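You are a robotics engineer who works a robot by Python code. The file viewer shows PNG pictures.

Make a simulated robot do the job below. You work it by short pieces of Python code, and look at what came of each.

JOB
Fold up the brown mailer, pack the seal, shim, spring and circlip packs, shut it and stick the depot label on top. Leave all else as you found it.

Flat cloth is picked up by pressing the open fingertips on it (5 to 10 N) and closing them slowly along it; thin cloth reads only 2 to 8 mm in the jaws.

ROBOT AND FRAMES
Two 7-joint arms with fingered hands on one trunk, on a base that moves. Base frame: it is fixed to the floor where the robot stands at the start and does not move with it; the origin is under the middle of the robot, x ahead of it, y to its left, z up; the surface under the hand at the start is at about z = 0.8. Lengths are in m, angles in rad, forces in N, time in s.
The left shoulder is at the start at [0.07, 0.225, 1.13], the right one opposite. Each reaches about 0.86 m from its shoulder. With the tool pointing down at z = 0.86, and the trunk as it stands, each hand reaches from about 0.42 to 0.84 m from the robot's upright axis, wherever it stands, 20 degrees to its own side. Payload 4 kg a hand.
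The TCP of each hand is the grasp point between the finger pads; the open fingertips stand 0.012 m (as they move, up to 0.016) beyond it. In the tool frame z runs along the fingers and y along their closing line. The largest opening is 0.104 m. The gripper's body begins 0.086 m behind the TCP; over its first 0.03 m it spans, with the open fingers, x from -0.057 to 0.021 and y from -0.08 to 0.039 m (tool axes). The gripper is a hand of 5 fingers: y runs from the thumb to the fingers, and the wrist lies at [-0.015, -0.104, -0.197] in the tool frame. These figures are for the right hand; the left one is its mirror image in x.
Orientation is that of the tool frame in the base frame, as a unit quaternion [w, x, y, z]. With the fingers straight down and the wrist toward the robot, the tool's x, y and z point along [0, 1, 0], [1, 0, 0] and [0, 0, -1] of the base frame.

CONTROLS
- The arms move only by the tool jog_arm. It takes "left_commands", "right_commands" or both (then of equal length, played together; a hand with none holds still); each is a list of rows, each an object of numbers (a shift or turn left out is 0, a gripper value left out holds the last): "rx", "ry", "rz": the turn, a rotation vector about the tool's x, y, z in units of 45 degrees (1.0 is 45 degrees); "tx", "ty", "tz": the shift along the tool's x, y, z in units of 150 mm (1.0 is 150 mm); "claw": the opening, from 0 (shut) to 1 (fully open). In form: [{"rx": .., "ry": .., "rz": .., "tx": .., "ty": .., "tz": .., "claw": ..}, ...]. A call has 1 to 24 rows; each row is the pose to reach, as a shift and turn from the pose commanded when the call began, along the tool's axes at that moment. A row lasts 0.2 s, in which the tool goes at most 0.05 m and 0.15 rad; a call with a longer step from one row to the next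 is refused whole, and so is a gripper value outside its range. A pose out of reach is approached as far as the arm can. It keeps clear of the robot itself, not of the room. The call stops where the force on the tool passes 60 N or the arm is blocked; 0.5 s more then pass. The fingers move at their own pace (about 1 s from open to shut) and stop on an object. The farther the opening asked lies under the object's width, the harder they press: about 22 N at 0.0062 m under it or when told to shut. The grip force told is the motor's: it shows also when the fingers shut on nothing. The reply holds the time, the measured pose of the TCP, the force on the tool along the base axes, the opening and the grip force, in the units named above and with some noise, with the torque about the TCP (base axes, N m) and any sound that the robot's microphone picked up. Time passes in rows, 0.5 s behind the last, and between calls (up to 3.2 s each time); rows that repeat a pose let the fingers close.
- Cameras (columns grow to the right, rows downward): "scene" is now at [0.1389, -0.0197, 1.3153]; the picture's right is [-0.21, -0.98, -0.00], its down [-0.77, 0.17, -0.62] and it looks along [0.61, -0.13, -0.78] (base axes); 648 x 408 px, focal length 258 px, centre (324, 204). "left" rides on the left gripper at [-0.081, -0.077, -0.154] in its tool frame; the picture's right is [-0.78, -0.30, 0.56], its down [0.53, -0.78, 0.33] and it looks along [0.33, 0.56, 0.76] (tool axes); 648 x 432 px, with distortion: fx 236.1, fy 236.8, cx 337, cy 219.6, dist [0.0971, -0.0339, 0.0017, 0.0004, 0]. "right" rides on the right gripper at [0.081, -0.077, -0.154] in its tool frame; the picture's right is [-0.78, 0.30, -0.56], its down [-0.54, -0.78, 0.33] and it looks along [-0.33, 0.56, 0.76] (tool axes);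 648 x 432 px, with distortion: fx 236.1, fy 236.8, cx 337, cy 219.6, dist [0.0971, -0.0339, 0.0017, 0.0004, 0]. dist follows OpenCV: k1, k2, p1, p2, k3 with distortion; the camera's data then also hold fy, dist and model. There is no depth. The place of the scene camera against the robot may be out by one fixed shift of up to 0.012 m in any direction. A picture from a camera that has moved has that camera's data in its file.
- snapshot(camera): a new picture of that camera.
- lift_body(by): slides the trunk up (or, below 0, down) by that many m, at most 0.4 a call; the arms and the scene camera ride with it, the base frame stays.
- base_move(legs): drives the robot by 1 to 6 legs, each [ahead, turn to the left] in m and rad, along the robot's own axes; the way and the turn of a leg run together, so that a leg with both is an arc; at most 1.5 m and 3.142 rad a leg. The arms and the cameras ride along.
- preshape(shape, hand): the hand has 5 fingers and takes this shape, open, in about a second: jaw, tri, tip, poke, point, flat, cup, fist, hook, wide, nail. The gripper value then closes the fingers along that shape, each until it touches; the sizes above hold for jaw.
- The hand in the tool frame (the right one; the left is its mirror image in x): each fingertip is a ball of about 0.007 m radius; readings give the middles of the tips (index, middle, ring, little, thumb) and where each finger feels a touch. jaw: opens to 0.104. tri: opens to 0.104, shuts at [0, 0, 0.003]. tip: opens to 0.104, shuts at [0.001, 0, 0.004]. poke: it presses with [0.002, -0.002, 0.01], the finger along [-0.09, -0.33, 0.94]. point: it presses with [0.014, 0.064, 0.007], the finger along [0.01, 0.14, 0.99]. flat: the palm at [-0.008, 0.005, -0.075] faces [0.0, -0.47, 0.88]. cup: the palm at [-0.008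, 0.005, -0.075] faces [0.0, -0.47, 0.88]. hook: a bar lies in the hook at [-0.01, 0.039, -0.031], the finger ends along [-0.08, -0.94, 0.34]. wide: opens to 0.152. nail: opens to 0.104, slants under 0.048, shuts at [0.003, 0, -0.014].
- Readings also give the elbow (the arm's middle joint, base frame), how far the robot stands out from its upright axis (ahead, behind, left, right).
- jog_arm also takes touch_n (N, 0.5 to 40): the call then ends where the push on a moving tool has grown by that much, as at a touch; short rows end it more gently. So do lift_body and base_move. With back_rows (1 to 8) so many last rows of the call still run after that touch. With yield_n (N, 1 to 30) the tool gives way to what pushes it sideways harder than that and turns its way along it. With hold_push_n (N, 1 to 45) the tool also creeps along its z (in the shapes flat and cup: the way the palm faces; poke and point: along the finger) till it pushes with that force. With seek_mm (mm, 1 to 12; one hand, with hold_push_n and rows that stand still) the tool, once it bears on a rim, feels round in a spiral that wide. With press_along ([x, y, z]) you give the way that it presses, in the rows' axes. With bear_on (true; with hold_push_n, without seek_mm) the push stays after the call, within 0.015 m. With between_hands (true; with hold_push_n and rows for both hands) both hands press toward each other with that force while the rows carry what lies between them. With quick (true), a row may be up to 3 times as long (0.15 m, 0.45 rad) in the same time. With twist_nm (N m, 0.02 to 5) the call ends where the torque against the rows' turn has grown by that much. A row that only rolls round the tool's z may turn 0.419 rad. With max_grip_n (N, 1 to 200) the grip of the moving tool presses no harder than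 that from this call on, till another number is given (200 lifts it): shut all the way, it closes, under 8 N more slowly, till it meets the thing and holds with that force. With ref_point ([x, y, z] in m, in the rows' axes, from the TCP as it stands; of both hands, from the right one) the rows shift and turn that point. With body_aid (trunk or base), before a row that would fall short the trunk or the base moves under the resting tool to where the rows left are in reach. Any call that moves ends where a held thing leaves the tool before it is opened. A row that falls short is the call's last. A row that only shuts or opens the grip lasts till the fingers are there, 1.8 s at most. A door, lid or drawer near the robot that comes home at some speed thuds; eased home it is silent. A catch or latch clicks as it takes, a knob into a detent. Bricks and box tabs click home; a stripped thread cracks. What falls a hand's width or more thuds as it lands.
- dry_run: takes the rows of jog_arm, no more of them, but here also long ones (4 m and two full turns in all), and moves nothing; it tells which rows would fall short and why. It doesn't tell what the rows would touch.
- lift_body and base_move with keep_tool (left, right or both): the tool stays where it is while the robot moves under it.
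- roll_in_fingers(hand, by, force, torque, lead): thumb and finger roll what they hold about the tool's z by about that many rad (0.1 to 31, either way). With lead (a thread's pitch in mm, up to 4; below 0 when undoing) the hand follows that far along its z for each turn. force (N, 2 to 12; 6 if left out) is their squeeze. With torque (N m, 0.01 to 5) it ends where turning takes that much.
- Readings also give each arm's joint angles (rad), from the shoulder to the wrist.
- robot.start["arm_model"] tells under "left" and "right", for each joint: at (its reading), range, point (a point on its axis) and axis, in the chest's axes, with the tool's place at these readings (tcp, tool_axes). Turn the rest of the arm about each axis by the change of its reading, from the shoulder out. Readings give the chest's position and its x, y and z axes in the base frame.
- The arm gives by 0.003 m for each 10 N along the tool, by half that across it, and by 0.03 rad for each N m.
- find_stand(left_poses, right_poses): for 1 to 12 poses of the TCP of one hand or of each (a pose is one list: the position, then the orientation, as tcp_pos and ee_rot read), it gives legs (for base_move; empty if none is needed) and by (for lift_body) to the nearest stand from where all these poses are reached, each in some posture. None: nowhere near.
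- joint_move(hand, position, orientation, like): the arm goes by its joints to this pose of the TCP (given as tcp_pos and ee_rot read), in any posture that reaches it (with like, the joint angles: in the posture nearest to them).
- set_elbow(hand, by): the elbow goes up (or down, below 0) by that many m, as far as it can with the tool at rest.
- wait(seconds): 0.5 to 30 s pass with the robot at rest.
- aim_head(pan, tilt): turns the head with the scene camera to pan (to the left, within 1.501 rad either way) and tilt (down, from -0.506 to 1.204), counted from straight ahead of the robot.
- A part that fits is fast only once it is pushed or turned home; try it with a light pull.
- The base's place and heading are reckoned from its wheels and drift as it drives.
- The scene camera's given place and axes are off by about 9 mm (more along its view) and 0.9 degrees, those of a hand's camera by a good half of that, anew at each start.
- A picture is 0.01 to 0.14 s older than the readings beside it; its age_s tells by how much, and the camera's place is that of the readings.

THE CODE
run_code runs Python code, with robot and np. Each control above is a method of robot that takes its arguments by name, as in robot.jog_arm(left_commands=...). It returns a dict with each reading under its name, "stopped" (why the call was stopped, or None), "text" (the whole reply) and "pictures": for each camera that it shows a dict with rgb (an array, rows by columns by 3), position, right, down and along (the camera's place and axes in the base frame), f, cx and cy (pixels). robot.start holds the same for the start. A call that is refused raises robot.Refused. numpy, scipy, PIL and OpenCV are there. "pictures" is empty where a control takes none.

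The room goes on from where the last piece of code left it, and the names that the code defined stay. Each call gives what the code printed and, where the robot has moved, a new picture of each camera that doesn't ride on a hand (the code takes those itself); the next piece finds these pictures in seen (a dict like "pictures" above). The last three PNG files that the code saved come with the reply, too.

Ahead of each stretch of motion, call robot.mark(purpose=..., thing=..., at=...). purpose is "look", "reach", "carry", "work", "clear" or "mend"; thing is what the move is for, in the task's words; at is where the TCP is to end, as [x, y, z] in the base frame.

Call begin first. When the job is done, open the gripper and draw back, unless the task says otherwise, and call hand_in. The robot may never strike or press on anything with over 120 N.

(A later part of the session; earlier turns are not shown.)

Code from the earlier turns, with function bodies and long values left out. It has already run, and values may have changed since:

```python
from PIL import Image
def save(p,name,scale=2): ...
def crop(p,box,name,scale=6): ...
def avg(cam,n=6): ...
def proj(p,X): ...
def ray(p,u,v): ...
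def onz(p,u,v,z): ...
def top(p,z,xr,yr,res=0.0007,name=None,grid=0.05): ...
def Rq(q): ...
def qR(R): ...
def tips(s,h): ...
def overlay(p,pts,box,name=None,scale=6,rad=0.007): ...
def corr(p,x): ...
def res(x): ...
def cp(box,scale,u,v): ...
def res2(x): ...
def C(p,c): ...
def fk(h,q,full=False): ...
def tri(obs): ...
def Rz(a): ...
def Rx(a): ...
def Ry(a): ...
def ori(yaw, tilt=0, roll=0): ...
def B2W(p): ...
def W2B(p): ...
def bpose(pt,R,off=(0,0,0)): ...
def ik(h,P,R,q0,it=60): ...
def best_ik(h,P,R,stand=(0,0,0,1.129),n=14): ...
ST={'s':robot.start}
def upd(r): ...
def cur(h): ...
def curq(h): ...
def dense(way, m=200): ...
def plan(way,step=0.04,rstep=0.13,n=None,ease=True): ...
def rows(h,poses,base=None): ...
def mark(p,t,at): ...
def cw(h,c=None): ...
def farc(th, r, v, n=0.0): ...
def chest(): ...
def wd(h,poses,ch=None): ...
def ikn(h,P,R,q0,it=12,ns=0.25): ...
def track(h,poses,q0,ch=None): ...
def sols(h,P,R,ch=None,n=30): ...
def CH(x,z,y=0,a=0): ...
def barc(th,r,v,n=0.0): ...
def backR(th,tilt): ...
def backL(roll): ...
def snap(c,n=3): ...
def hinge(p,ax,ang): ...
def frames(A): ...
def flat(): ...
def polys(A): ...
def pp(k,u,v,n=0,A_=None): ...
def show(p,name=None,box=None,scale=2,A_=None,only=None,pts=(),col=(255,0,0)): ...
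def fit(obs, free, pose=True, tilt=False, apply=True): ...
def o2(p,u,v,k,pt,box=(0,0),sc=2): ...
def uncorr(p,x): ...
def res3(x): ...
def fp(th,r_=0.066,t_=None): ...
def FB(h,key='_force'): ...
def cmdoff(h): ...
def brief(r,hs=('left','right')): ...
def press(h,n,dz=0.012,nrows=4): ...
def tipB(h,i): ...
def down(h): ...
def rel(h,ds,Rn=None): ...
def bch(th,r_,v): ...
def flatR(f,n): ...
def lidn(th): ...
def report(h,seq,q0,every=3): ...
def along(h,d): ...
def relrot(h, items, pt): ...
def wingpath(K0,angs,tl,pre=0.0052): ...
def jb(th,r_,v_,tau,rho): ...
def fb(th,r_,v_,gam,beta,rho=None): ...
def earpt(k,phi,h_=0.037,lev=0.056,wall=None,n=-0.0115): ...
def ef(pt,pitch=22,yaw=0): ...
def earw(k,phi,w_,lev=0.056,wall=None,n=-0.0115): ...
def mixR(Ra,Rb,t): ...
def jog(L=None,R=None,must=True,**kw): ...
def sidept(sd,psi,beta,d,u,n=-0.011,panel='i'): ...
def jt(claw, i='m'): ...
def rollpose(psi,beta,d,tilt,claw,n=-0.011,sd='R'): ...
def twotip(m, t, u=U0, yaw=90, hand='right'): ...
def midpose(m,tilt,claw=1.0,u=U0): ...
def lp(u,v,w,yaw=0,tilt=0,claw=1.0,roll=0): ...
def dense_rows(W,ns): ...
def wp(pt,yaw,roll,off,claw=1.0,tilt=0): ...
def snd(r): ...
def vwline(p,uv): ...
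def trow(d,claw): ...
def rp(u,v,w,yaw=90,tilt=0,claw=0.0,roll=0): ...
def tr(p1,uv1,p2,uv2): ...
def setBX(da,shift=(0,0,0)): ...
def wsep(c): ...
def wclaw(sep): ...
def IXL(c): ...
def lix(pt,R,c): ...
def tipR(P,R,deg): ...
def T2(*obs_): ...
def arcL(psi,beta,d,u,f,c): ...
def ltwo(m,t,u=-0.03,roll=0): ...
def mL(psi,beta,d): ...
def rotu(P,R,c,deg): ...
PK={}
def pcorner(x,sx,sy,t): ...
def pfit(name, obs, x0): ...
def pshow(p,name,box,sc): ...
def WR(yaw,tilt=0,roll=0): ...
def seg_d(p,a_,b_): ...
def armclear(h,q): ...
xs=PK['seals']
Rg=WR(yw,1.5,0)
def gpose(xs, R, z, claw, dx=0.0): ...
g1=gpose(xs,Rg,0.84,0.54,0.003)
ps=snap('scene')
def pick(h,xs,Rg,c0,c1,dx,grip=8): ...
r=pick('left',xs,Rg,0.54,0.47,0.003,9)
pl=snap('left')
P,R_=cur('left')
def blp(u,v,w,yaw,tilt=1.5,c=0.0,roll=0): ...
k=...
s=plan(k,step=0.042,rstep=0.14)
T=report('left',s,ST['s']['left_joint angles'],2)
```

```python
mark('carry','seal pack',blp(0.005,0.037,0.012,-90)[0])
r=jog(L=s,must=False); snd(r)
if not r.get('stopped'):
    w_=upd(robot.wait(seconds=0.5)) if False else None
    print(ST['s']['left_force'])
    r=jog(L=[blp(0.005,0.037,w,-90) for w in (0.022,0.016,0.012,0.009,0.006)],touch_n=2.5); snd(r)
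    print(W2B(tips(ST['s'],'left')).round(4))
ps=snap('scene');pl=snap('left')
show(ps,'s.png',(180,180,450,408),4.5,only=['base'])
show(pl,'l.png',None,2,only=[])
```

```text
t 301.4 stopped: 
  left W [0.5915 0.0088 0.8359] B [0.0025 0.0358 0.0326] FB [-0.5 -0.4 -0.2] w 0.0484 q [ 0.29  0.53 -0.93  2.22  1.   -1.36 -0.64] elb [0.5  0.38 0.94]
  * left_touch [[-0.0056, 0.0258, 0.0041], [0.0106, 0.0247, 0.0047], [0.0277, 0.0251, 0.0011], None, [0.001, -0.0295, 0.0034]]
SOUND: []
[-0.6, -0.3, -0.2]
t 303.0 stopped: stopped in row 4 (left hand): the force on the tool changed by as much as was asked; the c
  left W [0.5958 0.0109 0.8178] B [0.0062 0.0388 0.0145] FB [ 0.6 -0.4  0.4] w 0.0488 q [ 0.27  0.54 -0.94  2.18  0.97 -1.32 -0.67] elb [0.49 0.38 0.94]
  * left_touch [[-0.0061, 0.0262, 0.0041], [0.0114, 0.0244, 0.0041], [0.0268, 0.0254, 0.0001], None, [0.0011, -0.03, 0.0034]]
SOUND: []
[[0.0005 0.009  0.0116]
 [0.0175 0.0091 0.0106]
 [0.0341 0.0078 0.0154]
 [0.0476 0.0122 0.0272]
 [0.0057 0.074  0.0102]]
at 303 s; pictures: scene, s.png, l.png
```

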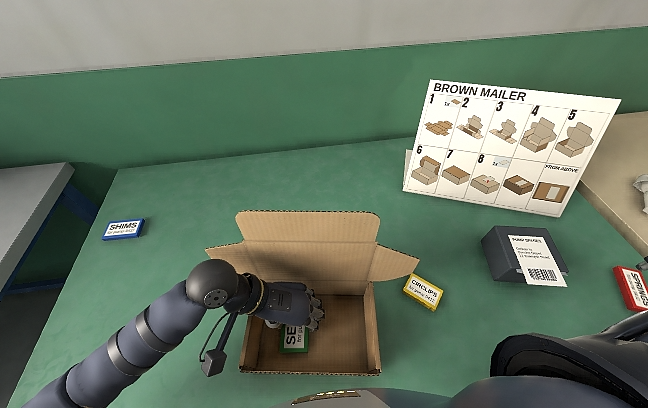

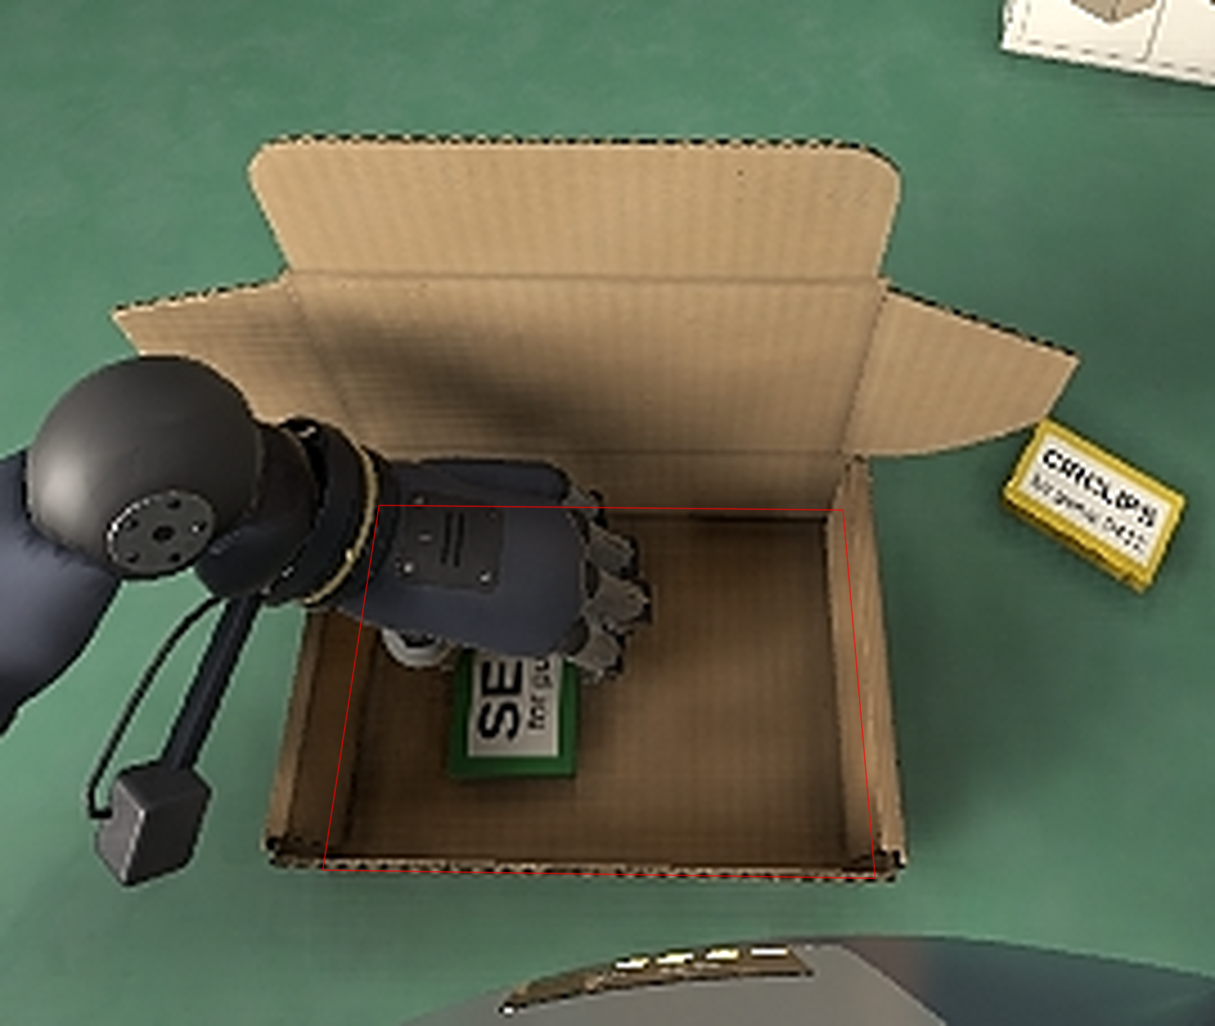

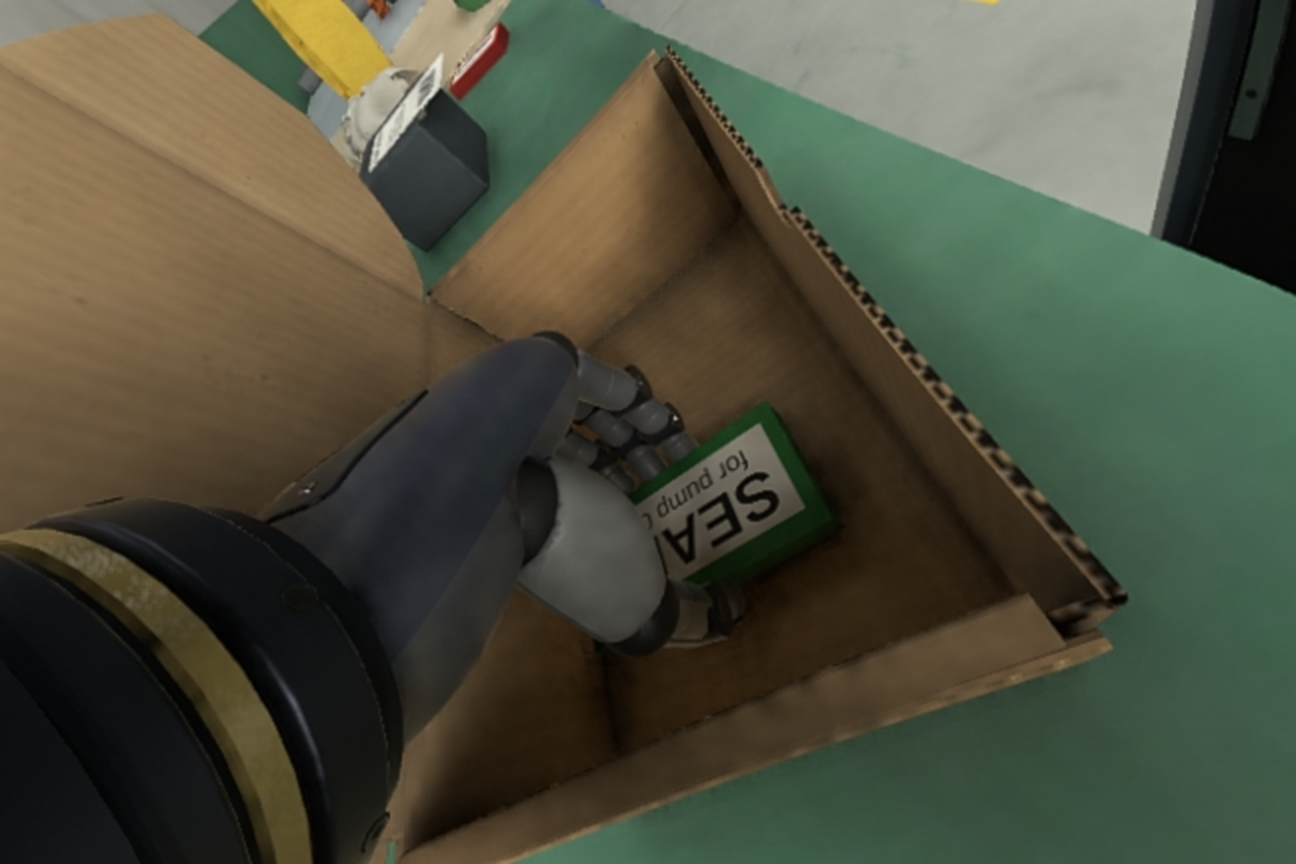

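```python
P,R_=cur('left'); xs=PK['shims']; Rg=WR(np.degrees(xs[2]),1.0,0)
op=[(P+[0,0,0.001],R_,0.46)]
k=[op[0],blp(0.005,0.038,0.06,-90,2,0.46),blp(0.004,0.043,0.100,-90,4,0.46),blp(0.0,0.10,0.110,-90,7,0.46),blp(0.0,0.19,0.111,-85,8,0.48),blp(0.045,0.30,0.105,-60,6,0.5),(np.array([0.83,0.39,0.885]),WR(-25,3),0.52),gpose(xs,Rg,0.838,0.52,0.003)]
s=op+plan(k,step=0.042,rstep=0.14); print(len(s))
T=report('left',s,ST['s']['left_joint angles'],4)
print(jog(L=s,dry=True)['text'][:60])
mark('reach','shim pack',gpose(xs,Rg,0.813,0.5,0.003)[0])
r=jog(L=s,must=False); snd(r)
ps=snap('scene');pl=snap('left')
show(ps,'s.png',(180,180,450,408),4,only=['base'])
Image.fromarray(pshow(pl,'shims',(200,100,500,400),3.5)).save('l.png')
```

```text
20
0 [ 0.3   0.56 -0.97  2.19  0.98 -1.3  -0.66] err 0.000 m 0.33 [0.5  0.39 0.95] 0.33
4 [ 0.43  0.85 -0.81  2.38  1.4  -1.24 -0.66] err 0.000 m 0.14 [0.51 0.46 1.02] 0.28
8 [ 0.18  1.39 -0.55  2.24  1.81 -0.87 -0.96] err 0.000 m 0.27 [0.43 0.55 1.15] 0.31
12 [ 0.13  1.52 -0.53  2.03  1.81 -0.6  -0.7 ] err 0.000 m 0.48 [0.42 0.55 1.2 ] 0.37
16 [ 0.32  1.28 -0.55  1.76  1.28 -0.73 -0.05] err 0.000 m 0.75 [0.45 0.54 1.13] 0.44
19 [ 0.56  0.96 -0.61  1.38  1.01 -0.85  0.1 ] err 0.000 m 1.13 [0.52 0.49 1.06] 0.52
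20 rows: every row is in reach
every row is in reach
left fingertips at the last pose, as n
t 308.3 stopped: 
  left W [0.9372 0.424  0.8336] B [0.2447 0.5187 0.0303] FB [ 0.2 -1.3 -0.1] w 0.0789 q [ 0.47  0.84 -0.39  1.37  0.91 -0.96  0.  ] elb [0.52 0.47 1.02]
SOUND: []
at 308 s; pictures: scene, s.png, l.png
```

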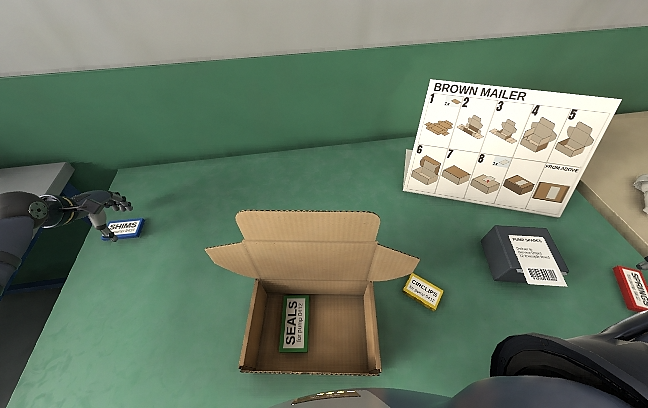

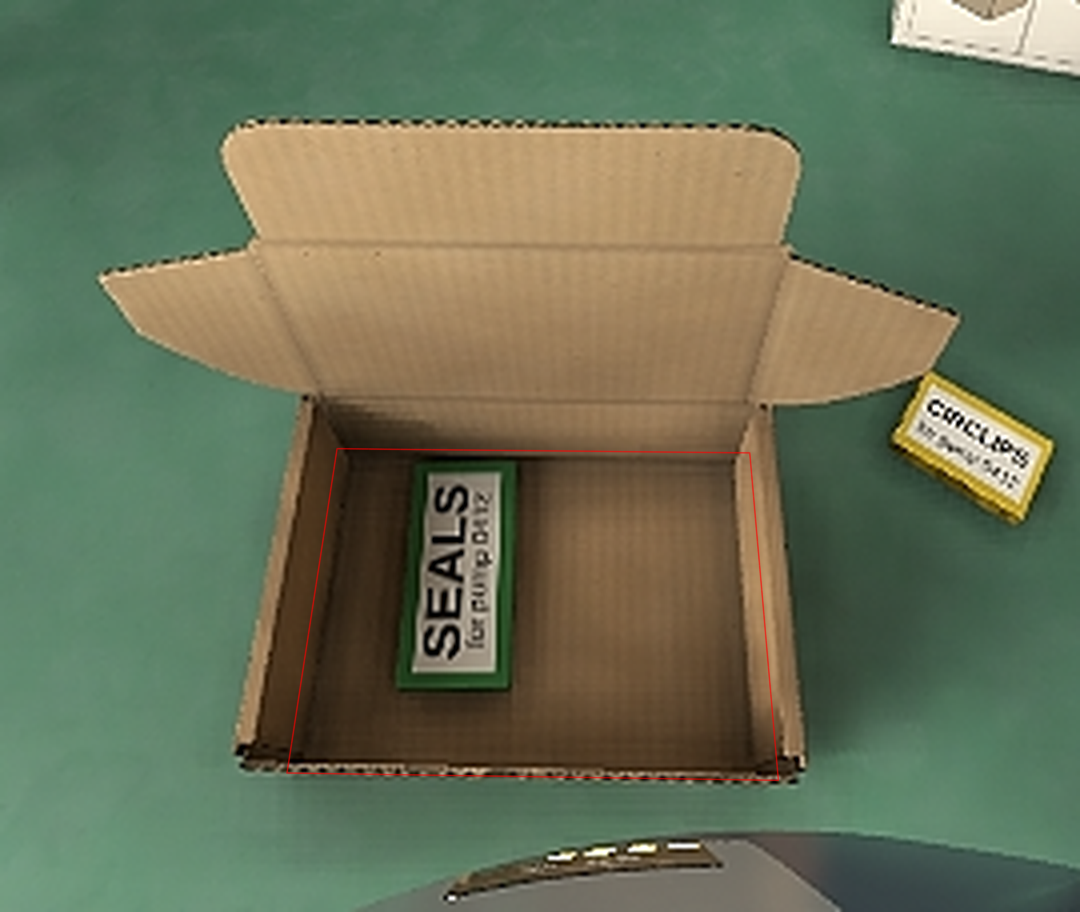

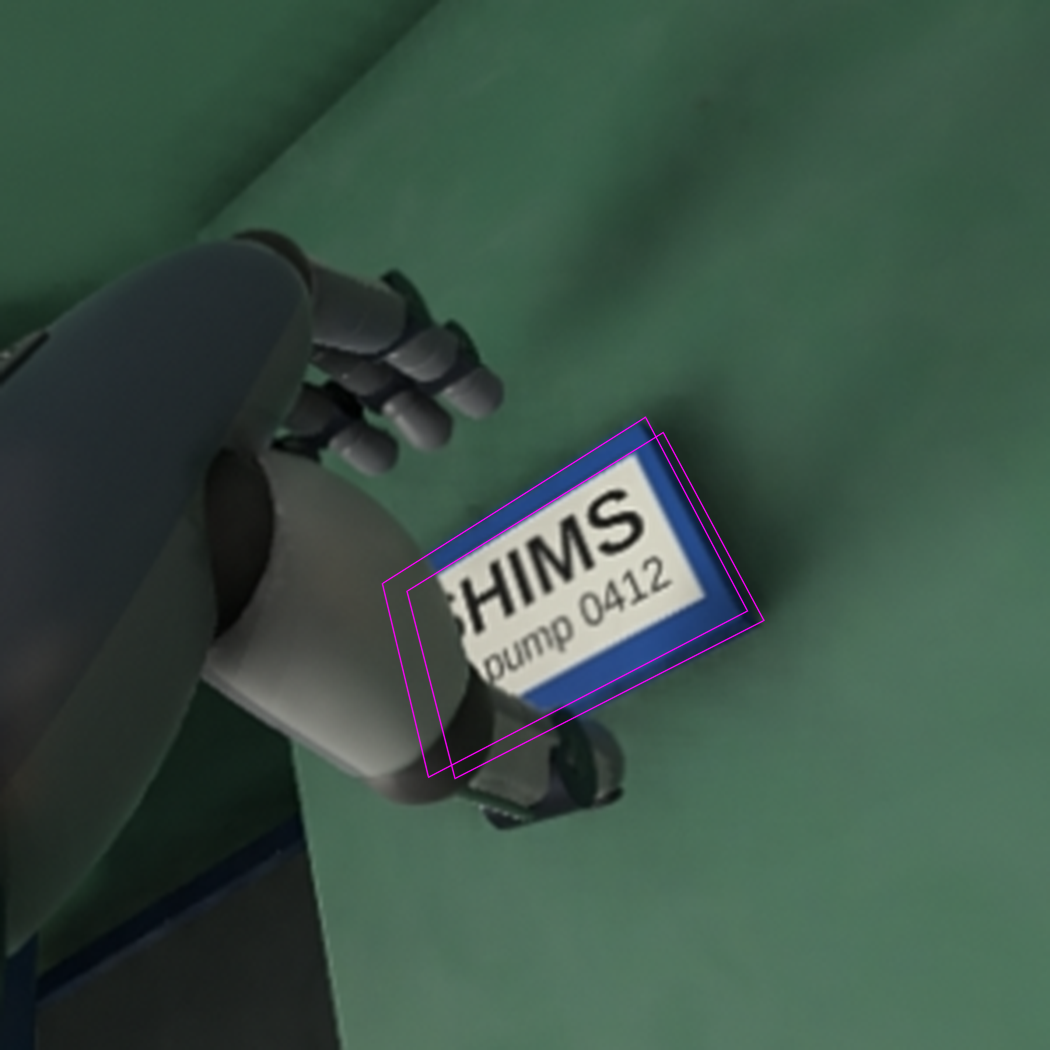

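```python
def pick(h,xs,Rg,c0,c1,dx,grip=9,rise=0.0):
    key='L' if h=='left' else 'R'
    P,_=cur(h); zs=[z for z in (0.828,0.82) if z<P[2]-0.008]+[0.8145,0.811,0.808,0.806]
    s=[gpose(xs,Rg,z,c0+(c1-c0)*min(1,(i+1)/2),dx) for i,z in enumerate(zs)]
    r=jog(**{key:s},touch_n=2.5); print(tips(ST['s'],h).round(4))
    P,R=cur(h); P=P+cmdoff(h)*(np.linalg.norm(ST['s'][h+'_force'])>4)
    r=jog(**{key:[(P+[0,0,rise],R,0.0)]},max_grip_n=grip,must=False); snd(r)
    print(tips(ST['s'],h).round(4),ST['s'][h+'_grasp_force'],ST['s'][h+'_fingertips']); return r
r=pick('left',xs,Rg,0.52,0.46,0.003,9,-0.0003)
pl=snap('left'); Image.fromarray(pshow(pl,'shims',(200,100,500,400),3.5)).save('l.png')
```

```text
t 310.3 stopped: stopped in row 5 (left hand): the force on the tool changed by as much as was asked; the c
  left W [0.9352 0.4288 0.8118] B [0.2417 0.5229 0.0085] FB [ 0.2 -0.1  0.6] w 0.0712 q [ 0.45  0.83 -0.39  1.33  0.9  -0.9  -0.02] elb [0.52 0.46 1.02]
  * left_touch [None, None, None, None, [-0.0041, -0.0481, 0.011]]
[[0.9766 0.4186 0.8093]
 [0.9781 0.4358 0.8081]
 [0.98   0.4525 0.8119]
 [0.9817 0.4661 0.8247]
 [0.8921 0.4329 0.8078]]
t 312.2 stopped: 
  left W [0.9351 0.4288 0.8119] B [0.2416 0.5229 0.0086] FB [0.2 0.1 2.2] w 0.0491 q [ 0.45  0.83 -0.39  1.33  0.9  -0.9  -0.02] elb [0.52 0.46 1.02]
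  * left_touch [[-0.0059, 0.025, 0.0043], [0.0111, 0.0252, 0.0037], [0.0275, 0.0237, 0.0005], None, [-0.0012, -0.032, 0.0053]]
SOUND: []
[[0.9643 0.4204 0.809 ]
 [0.9656 0.437  0.8088]
 [0.9677 0.4537 0.8134]
 [0.9805 0.4659 0.8256]
 [0.9004 0.4317 0.808 ]] 8.5 [[-0.0056, 0.0298, 0.0036], [0.0111, 0.0295, 0.0038], [0.0279, 0.0301, -0.0008], [0.0413, 0.0419, -0.0127], [-0.0005, -0.0349, 0.0031]]
at 312 s; pictures: scene, l.png
```

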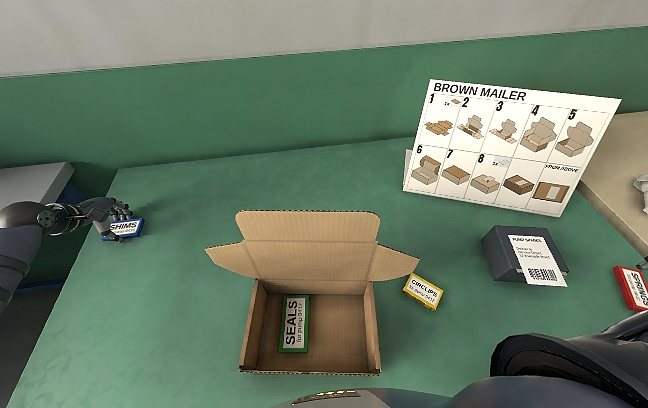

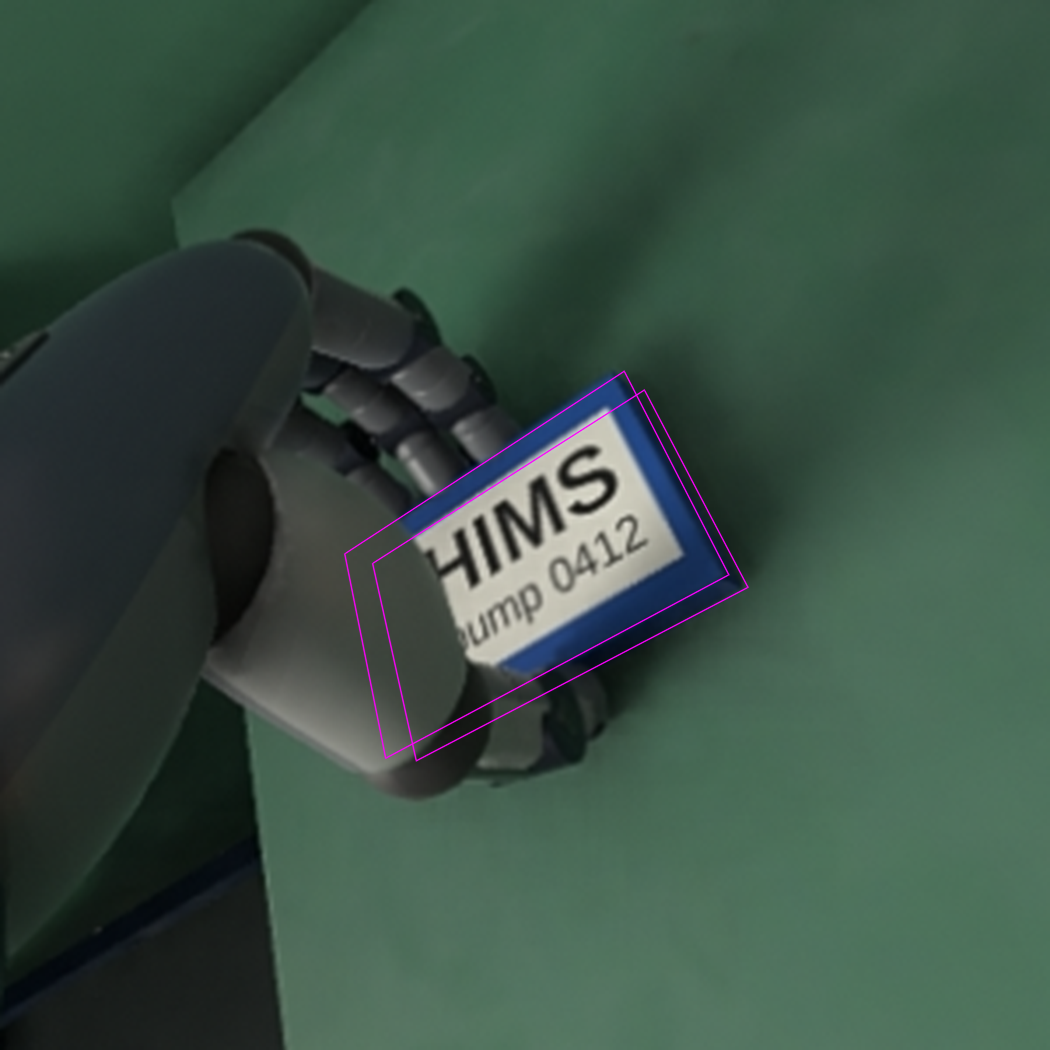

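```python
P,R_=cur('left')
k=[(P,R_,0.0),(P+[-0.006,-0.003,0.03],R_,0.0),(np.array([0.83,0.385,0.885]),WR(-27,3),0.0),blp(0.045,0.30,0.105,-62,6),blp(-0.002,0.19,0.111,-86,8),blp(0.0,0.10,0.110,-90,7),blp(0.004,0.043,0.100,-90,4),blp(0.007,0.038,0.07,-90,2),blp(0.007,0.038,0.042,-90,1.0)]
s=plan(k,step=0.042,rstep=0.14); print(len(s))
xr=PK['springs']; Rgr=WR(np.degrees(xr[2]),1.0,0)
sr=plan([cw('right',0.75),gpose(xr,Rgr,0.84,0.68,-0.003)],n=10); sr=[cw('right',0.75)]*(len(s)-len(sr))+sr
T=report('right',sr[-10:]+[gpose(xr,Rgr,0.813,0.68,-0.003)],ST['s']['right_joint angles'],5)
print(jog(L=s,R=sr,dry=True)['text'][:60])
mark('carry','shim pack',blp(0.007,0.038,0.025,-90)[0])
r=jog(L=s,R=sr,must=False); snd(r)
if not r.get('stopped'):
    r=jog(L=[blp(0.007,0.038,w,-90,1.0) for w in (0.034,0.028,0.024,0.021,0.018)],touch_n=2.5); snd(r)
    print(W2B(tips(ST['s'],'left')).round(4))
ps=snap('scene');pl=snap('left');pr=snap('right')
show(pl,'l.png',None,2,only=[]); Image.fromarray(pshow(pr,'springs',(150,100,450,400),3.5)).save('r.png')
```

```text
19
0 [-0.29  0.6   1.05  1.82  0.04 -1.8   0.95] err 0.000 m 0.21 [ 0.33 -0.42  0.97] 0.42
5 [-0.2   0.56  1.02  1.68 -0.09 -1.7   1.02] err 0.000 m 0.31 [ 0.35 -0.41  0.95] 0.46
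10 [-0.11  0.5   1.01  1.5  -0.23 -1.55  1.07] err 0.000 m 0.45 [ 0.38 -0.4   0.94] 0.5
19 rows: every row is in reach
every row is in reach
left fingertips at the last pose, as n
t 316.5 stopped: 
  left W [0.5975 0.0111 0.8431] B [0.0078 0.0394 0.0398] FB [-1.2 -0.8 -1. ] w 0.0492 q [ 0.34  0.54 -0.94  2.23  1.01 -1.37 -0.6 ] elb [0.51 0.38 0.95]
  right W [ 0.5098 -0.7461  0.8416] B [ 0.0946 -0.7179  0.0383] FB [-0.1 -0.3  0.5] w 0.0712 q [-0.21  0.57  0.97  1.56 -0.11 -1.64  1.14] elb [ 0.36 -0.42  0.95]
  * left_touch [[-0.006, 0.0244, 0.0044], [0.0106, 0.0259, 0.0038], [0.0285, 0.025, 0.0021], None, [0.0001, -0.0301, 0.0029]]
SOUND: []
t 318.0 stopped: stopped in row 5 (left hand): the force on the tool changed by as much as was asked; the c
  left W [0.5967 0.0065 0.8288] B [0.0081 0.0347 0.0255] FB [ 0.1  0.9 -0.2] w 0.0492 q [ 0.32  0.54 -0.96  2.2   0.98 -1.34 -0.62] elb [0.51 0.38 0.95]
  * left_touch [[-0.0067, 0.0249, 0.0036], [0.0107, 0.0252, 0.0043], [0.0284, 0.0237, 0.0013], None, [0.0001, -0.0298, 0.0023]]
SOUND: []
[[ 0.0025  0.0048  0.0225]
 [ 0.0192  0.0052  0.0223]
 [ 0.0357  0.0054  0.0247]
 [ 0.0507 -0.0055  0.0383]
 [ 0.0078  0.0707  0.0215]]
at 318 s; pictures: scene, l.png, r.png
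```

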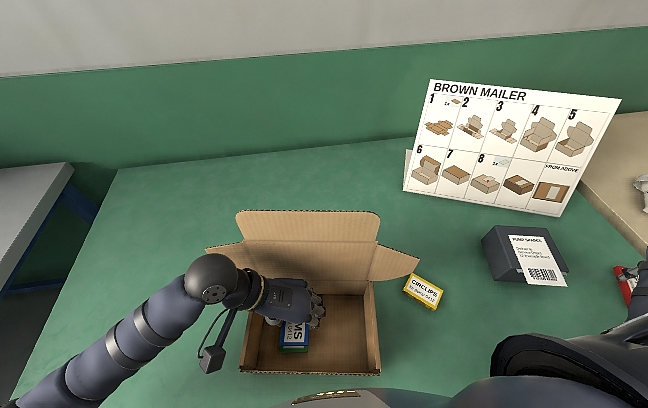

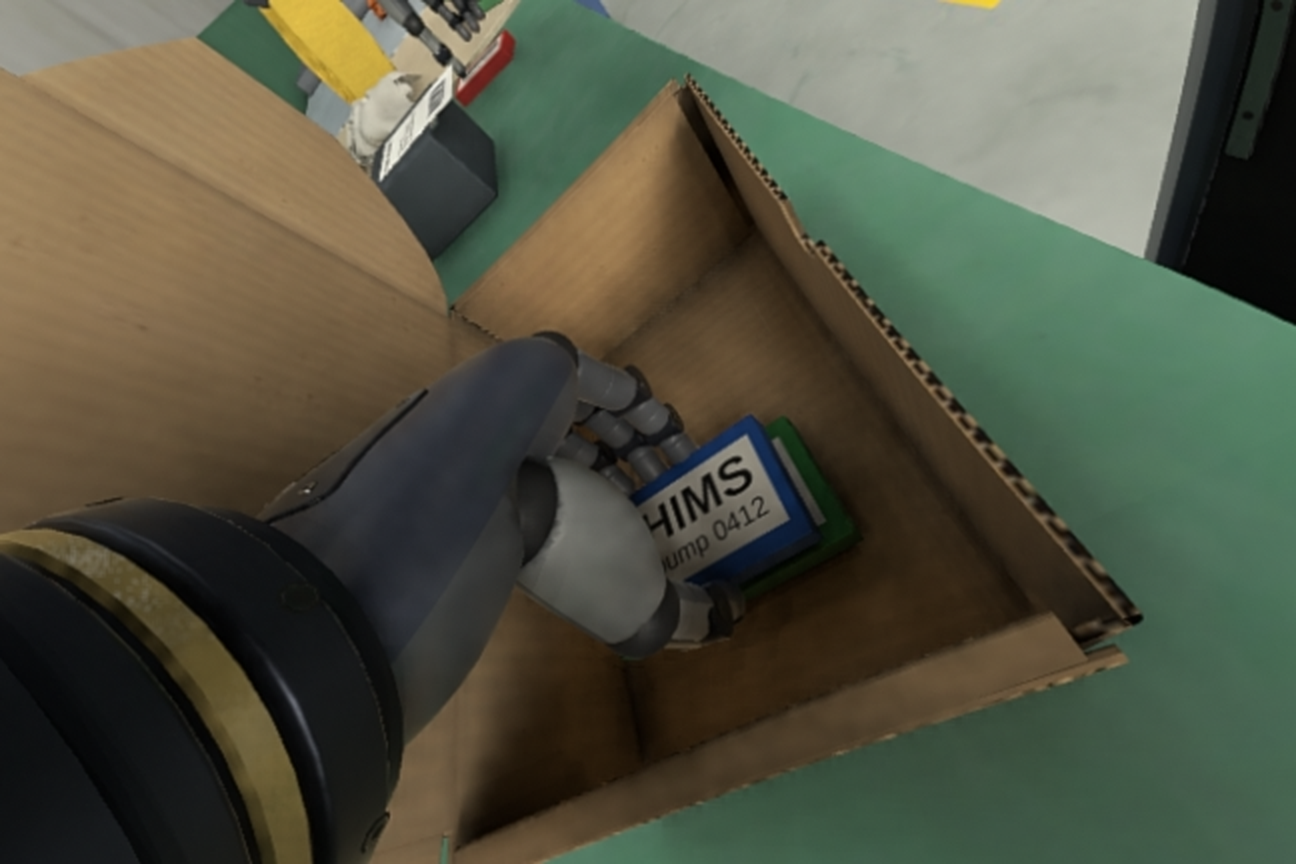

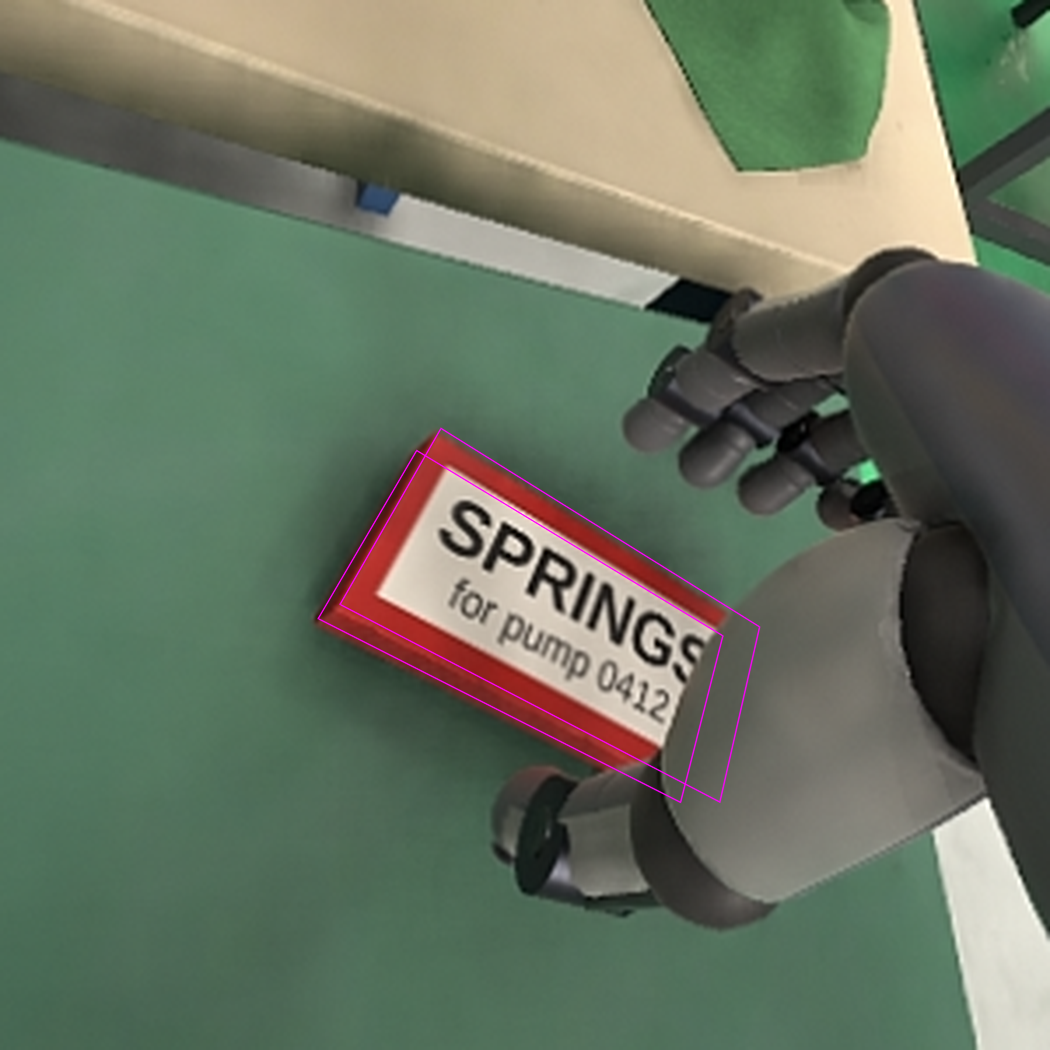

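```python
P,R_=cur('left')
op=[(P+[0,0,0.001],R_,0.46)]
k=[op[0],blp(0.006,0.037,0.07,-90,2,0.46),blp(0.003,0.045,0.105,-89,4,0.46),blp(-0.005,0.11,0.118,-82,8,0.48),blp(-0.01,0.19,0.125,-66,12,0.52)]
s=op+plan(k,step=0.042,rstep=0.14)
T=report('left',s,ST['s']['left_joint angles'],4)
mark('clear','shim pack',s[-1][0])
r=jog(L=s,must=False); snd(r)
mark('reach','spring pack',gpose(xr,Rgr,0.813,0.5,-0.003)[0])
r=pick('right',xr,Rgr,0.68,0.58,-0.003,9,0.0005)
ps=snap('scene');pr=snap('right'); Image.fromarray(pshow(pr,'springs',(150,100,450,400),3.5)).save('r.png')
show(ps,'s.png',(180,180,648,408),3,only=['base'])
```

```text
0 [ 0.34  0.55 -0.99  2.2   0.99 -1.32 -0.61] err 0.000 m 0.31 [0.51 0.38 0.95] 0.33
4 [ 0.4   0.88 -0.8   2.44  1.31 -1.18 -0.51] err 0.000 m 0.07 [0.5  0.47 1.02] 0.26
7 [ 0.06  1.42 -0.55  2.48  1.58 -0.64 -0.67] err 0.000 m 0.04 [0.42 0.55 1.16] 0.25
t 320.0 stopped: 
  left W [0.615  0.165  0.9288] B [-0.0102  0.1932  0.1255] FB [-0.3 -0.2  0.7] w 0.0794 q [-0.26  1.27 -0.16  2.48  1.55 -0.82 -0.69] elb [0.4  0.54 1.11]
SOUND: []
t 322.0 stopped: stopped in row 5 (right hand): the force on the tool changed by as much as was asked; the 
  right W [ 0.5082 -0.7456  0.8115] B [ 0.0929 -0.7178  0.0082] FB [-0.3  0.7  0.3] w 0.06 q [-0.2   0.54  0.96  1.51 -0.13 -1.57  1.16] elb [ 0.36 -0.41  0.95]
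[[ 0.4946 -0.7806  0.8086]
 [ 0.4802 -0.773   0.8078]
 [ 0.4656 -0.7643  0.8125]
 [ 0.4546 -0.7562  0.8227]
 [ 0.5267 -0.7126  0.8079]]
t 323.3 stopped: 
  right W [ 0.5094 -0.7454  0.8126] B [ 0.094  -0.7173  0.0093] FB [-0.   0.6  1.2] w 0.0412 q [-0.2   0.54  0.95  1.51 -0.13 -1.57  1.16] elb [ 0.36 -0.41  0.95]
  * right_touch [[0.0058, 0.0204, 0.0036], [-0.0105, 0.0198, 0.0044], [-0.0281, 0.0197, 0.0014], None, [0.0013, -0.0248, 0.0027]]
SOUND: []
[[ 0.5022 -0.771   0.8088]
 [ 0.486  -0.7623  0.809 ]
 [ 0.4726 -0.7536  0.812 ]
 [ 0.4519 -0.7618  0.8256]
 [ 0.5252 -0.7205  0.809 ]] 8.7 [[0.0065, 0.0257, 0.0042], [-0.0119, 0.0262, 0.004], [-0.0279, 0.0254, 0.001], [-0.0418, 0.043, -0.0124], [0.0013, -0.0295, 0.0032]]
at 323 s; pictures: scene, r.png, s.png
```

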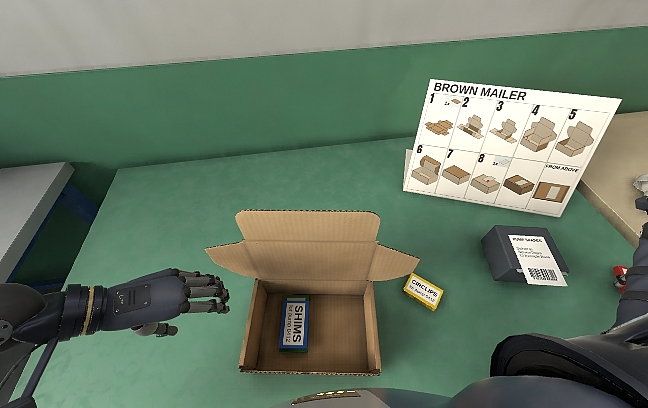

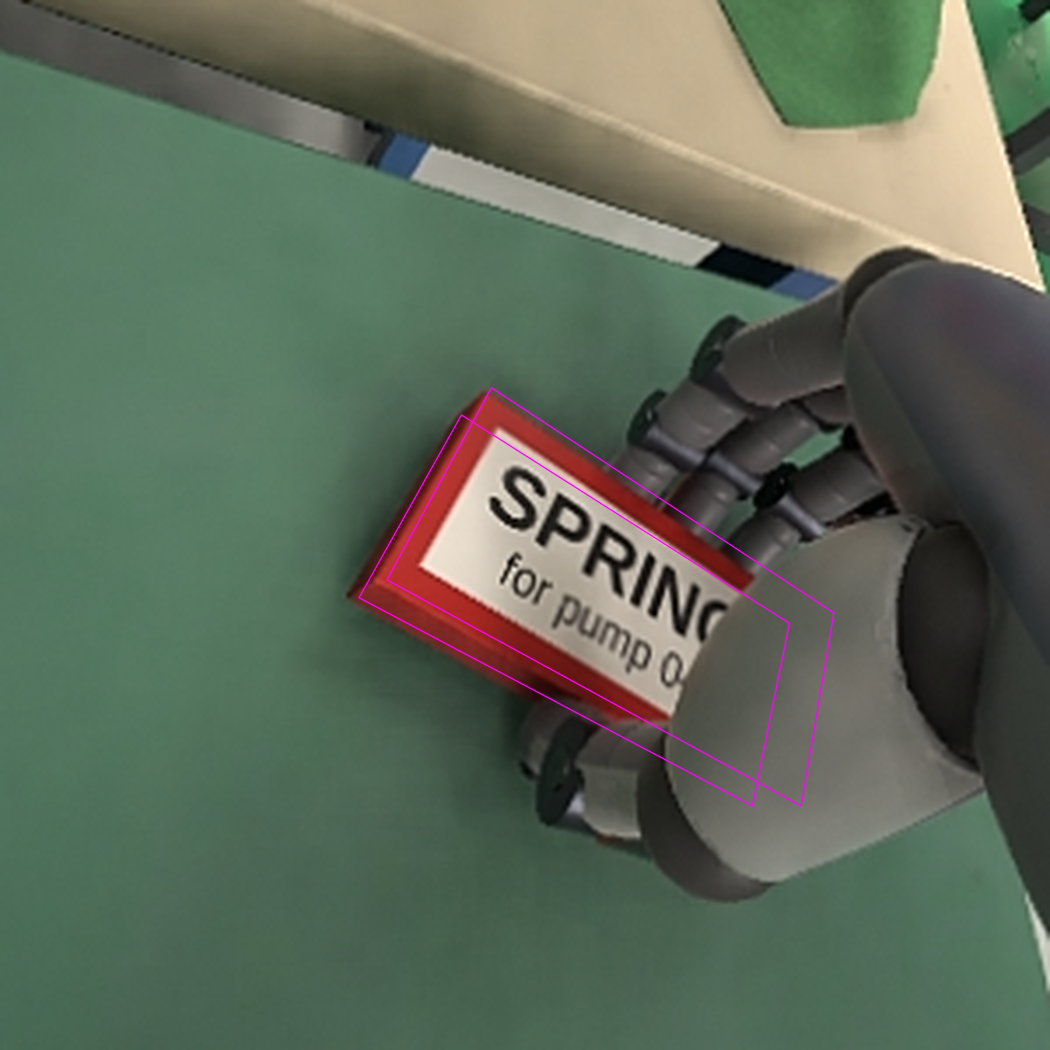

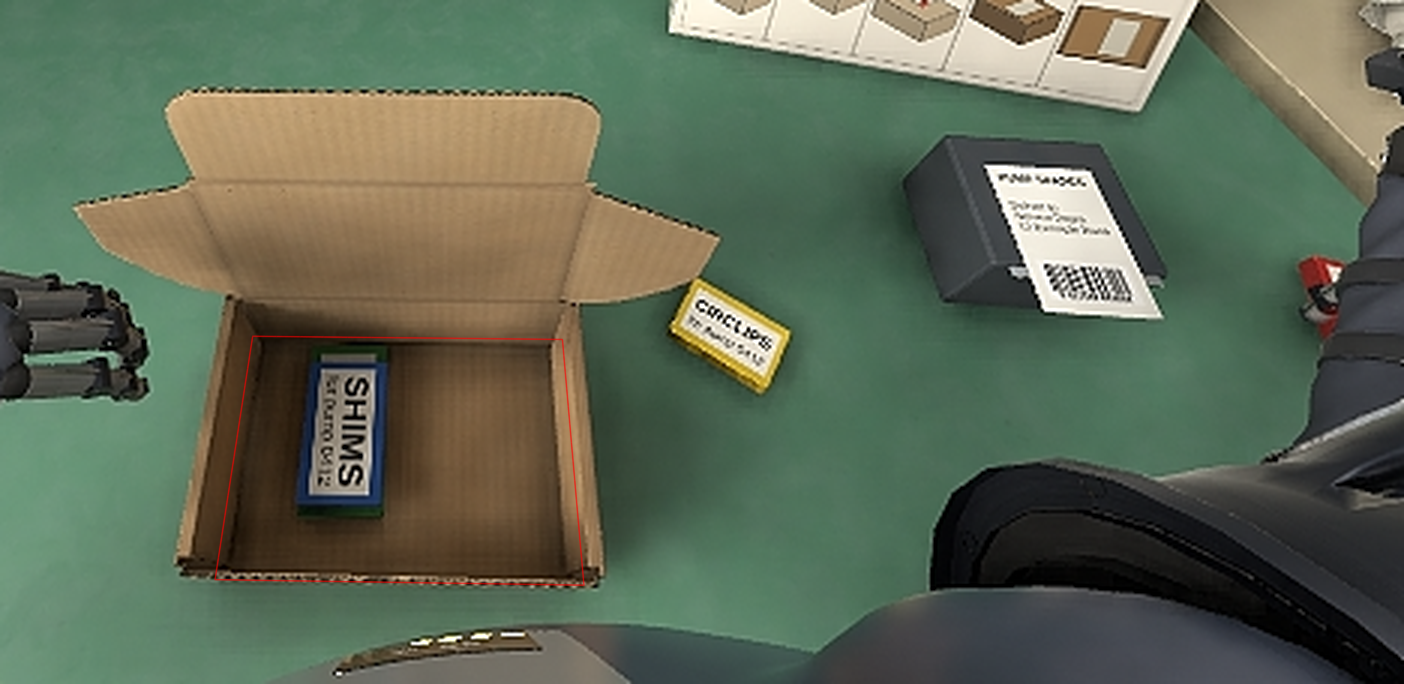

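```python
PS_d=ps
P,R_=cur('right')
s=plan([(P,R_,0.0),(P+[0.003,0.003,0.03],R_,0.0),(np.array([0.53,-0.715,0.885]),WR(-100,1),0.0),(np.array([0.55,-0.68,0.915]),WR(-80,2),0.0)],step=0.04,rstep=0.14)
mark('carry','spring pack',s[-1][0])
r=jog(R=s,must=False); snd(r)
if not r.get('stopped'):
    mark('carry','spring pack',s[-1][0]+[-0.21,0,0])
    r=upd(robot.base_move(legs=[[-0.21,0.0]])); brief(r); snd(r); print(ST['s']['robot x, y, heading'],ST['s']['chest position'])
ps=snap('scene');pr=snap('right');pl=snap('left')
show(ps,'s.png',(160,100,560,320),3.4,only=['base','F','B','lid','wL','wR']); show(pr,'r.png',None,2,only=[]); show(pl,'l.png',None,2,only=['base','F','B','lid','wL','wR'])
```

```text
t 325.3 stopped: 
  right W [ 0.5503 -0.6786  0.9131] B [ 0.1187 -0.643   0.1098] FB [ 0.3  0.7 -1.1] w 0.039 q [-0.41  0.53  1.06  1.99  0.26 -1.59  0.66] elb [ 0.3  -0.41  0.96]
  * right_touch [[0.0063, 0.0201, 0.0042], [-0.0112, 0.0201, 0.0043], [-0.0278, 0.0197, -0.0001], None, [-0.0012, -0.0257, 0.0041]]
SOUND: []
t 327.5 stopped: 
  left W [0.4112 0.1664 0.9301] B [-0.2089  0.1482  0.1268] FB [0.1 0.  0.1] w 0.0794 q [-0.26  1.27 -0.16  2.48  1.55 -0.82 -0.68] elb [0.2  0.54 1.12]
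  right W [ 0.3436 -0.6793  0.9137] B [-0.0824 -0.6907  0.1104] FB [ 1.1 -0.5 -0.8] w 0.0384 q [-0.41  0.53  1.06  1.99  0.26 -1.59  0.66] elb [ 0.09 -0.4   0.96]
  * right_touch [[0.0058, 0.0217, 0.0034], [-0.0108, 0.0197, 0.0033], [-0.0264, 0.0197, 0.0], None, [0.0004, -0.0248, 0.0031]]
SOUND: []
[0.1232, 0.0038, -0.007] [0.128, 0.0025, 1.2189]
at 328 s; pictures: scene, s.png, r.png, l.png
```

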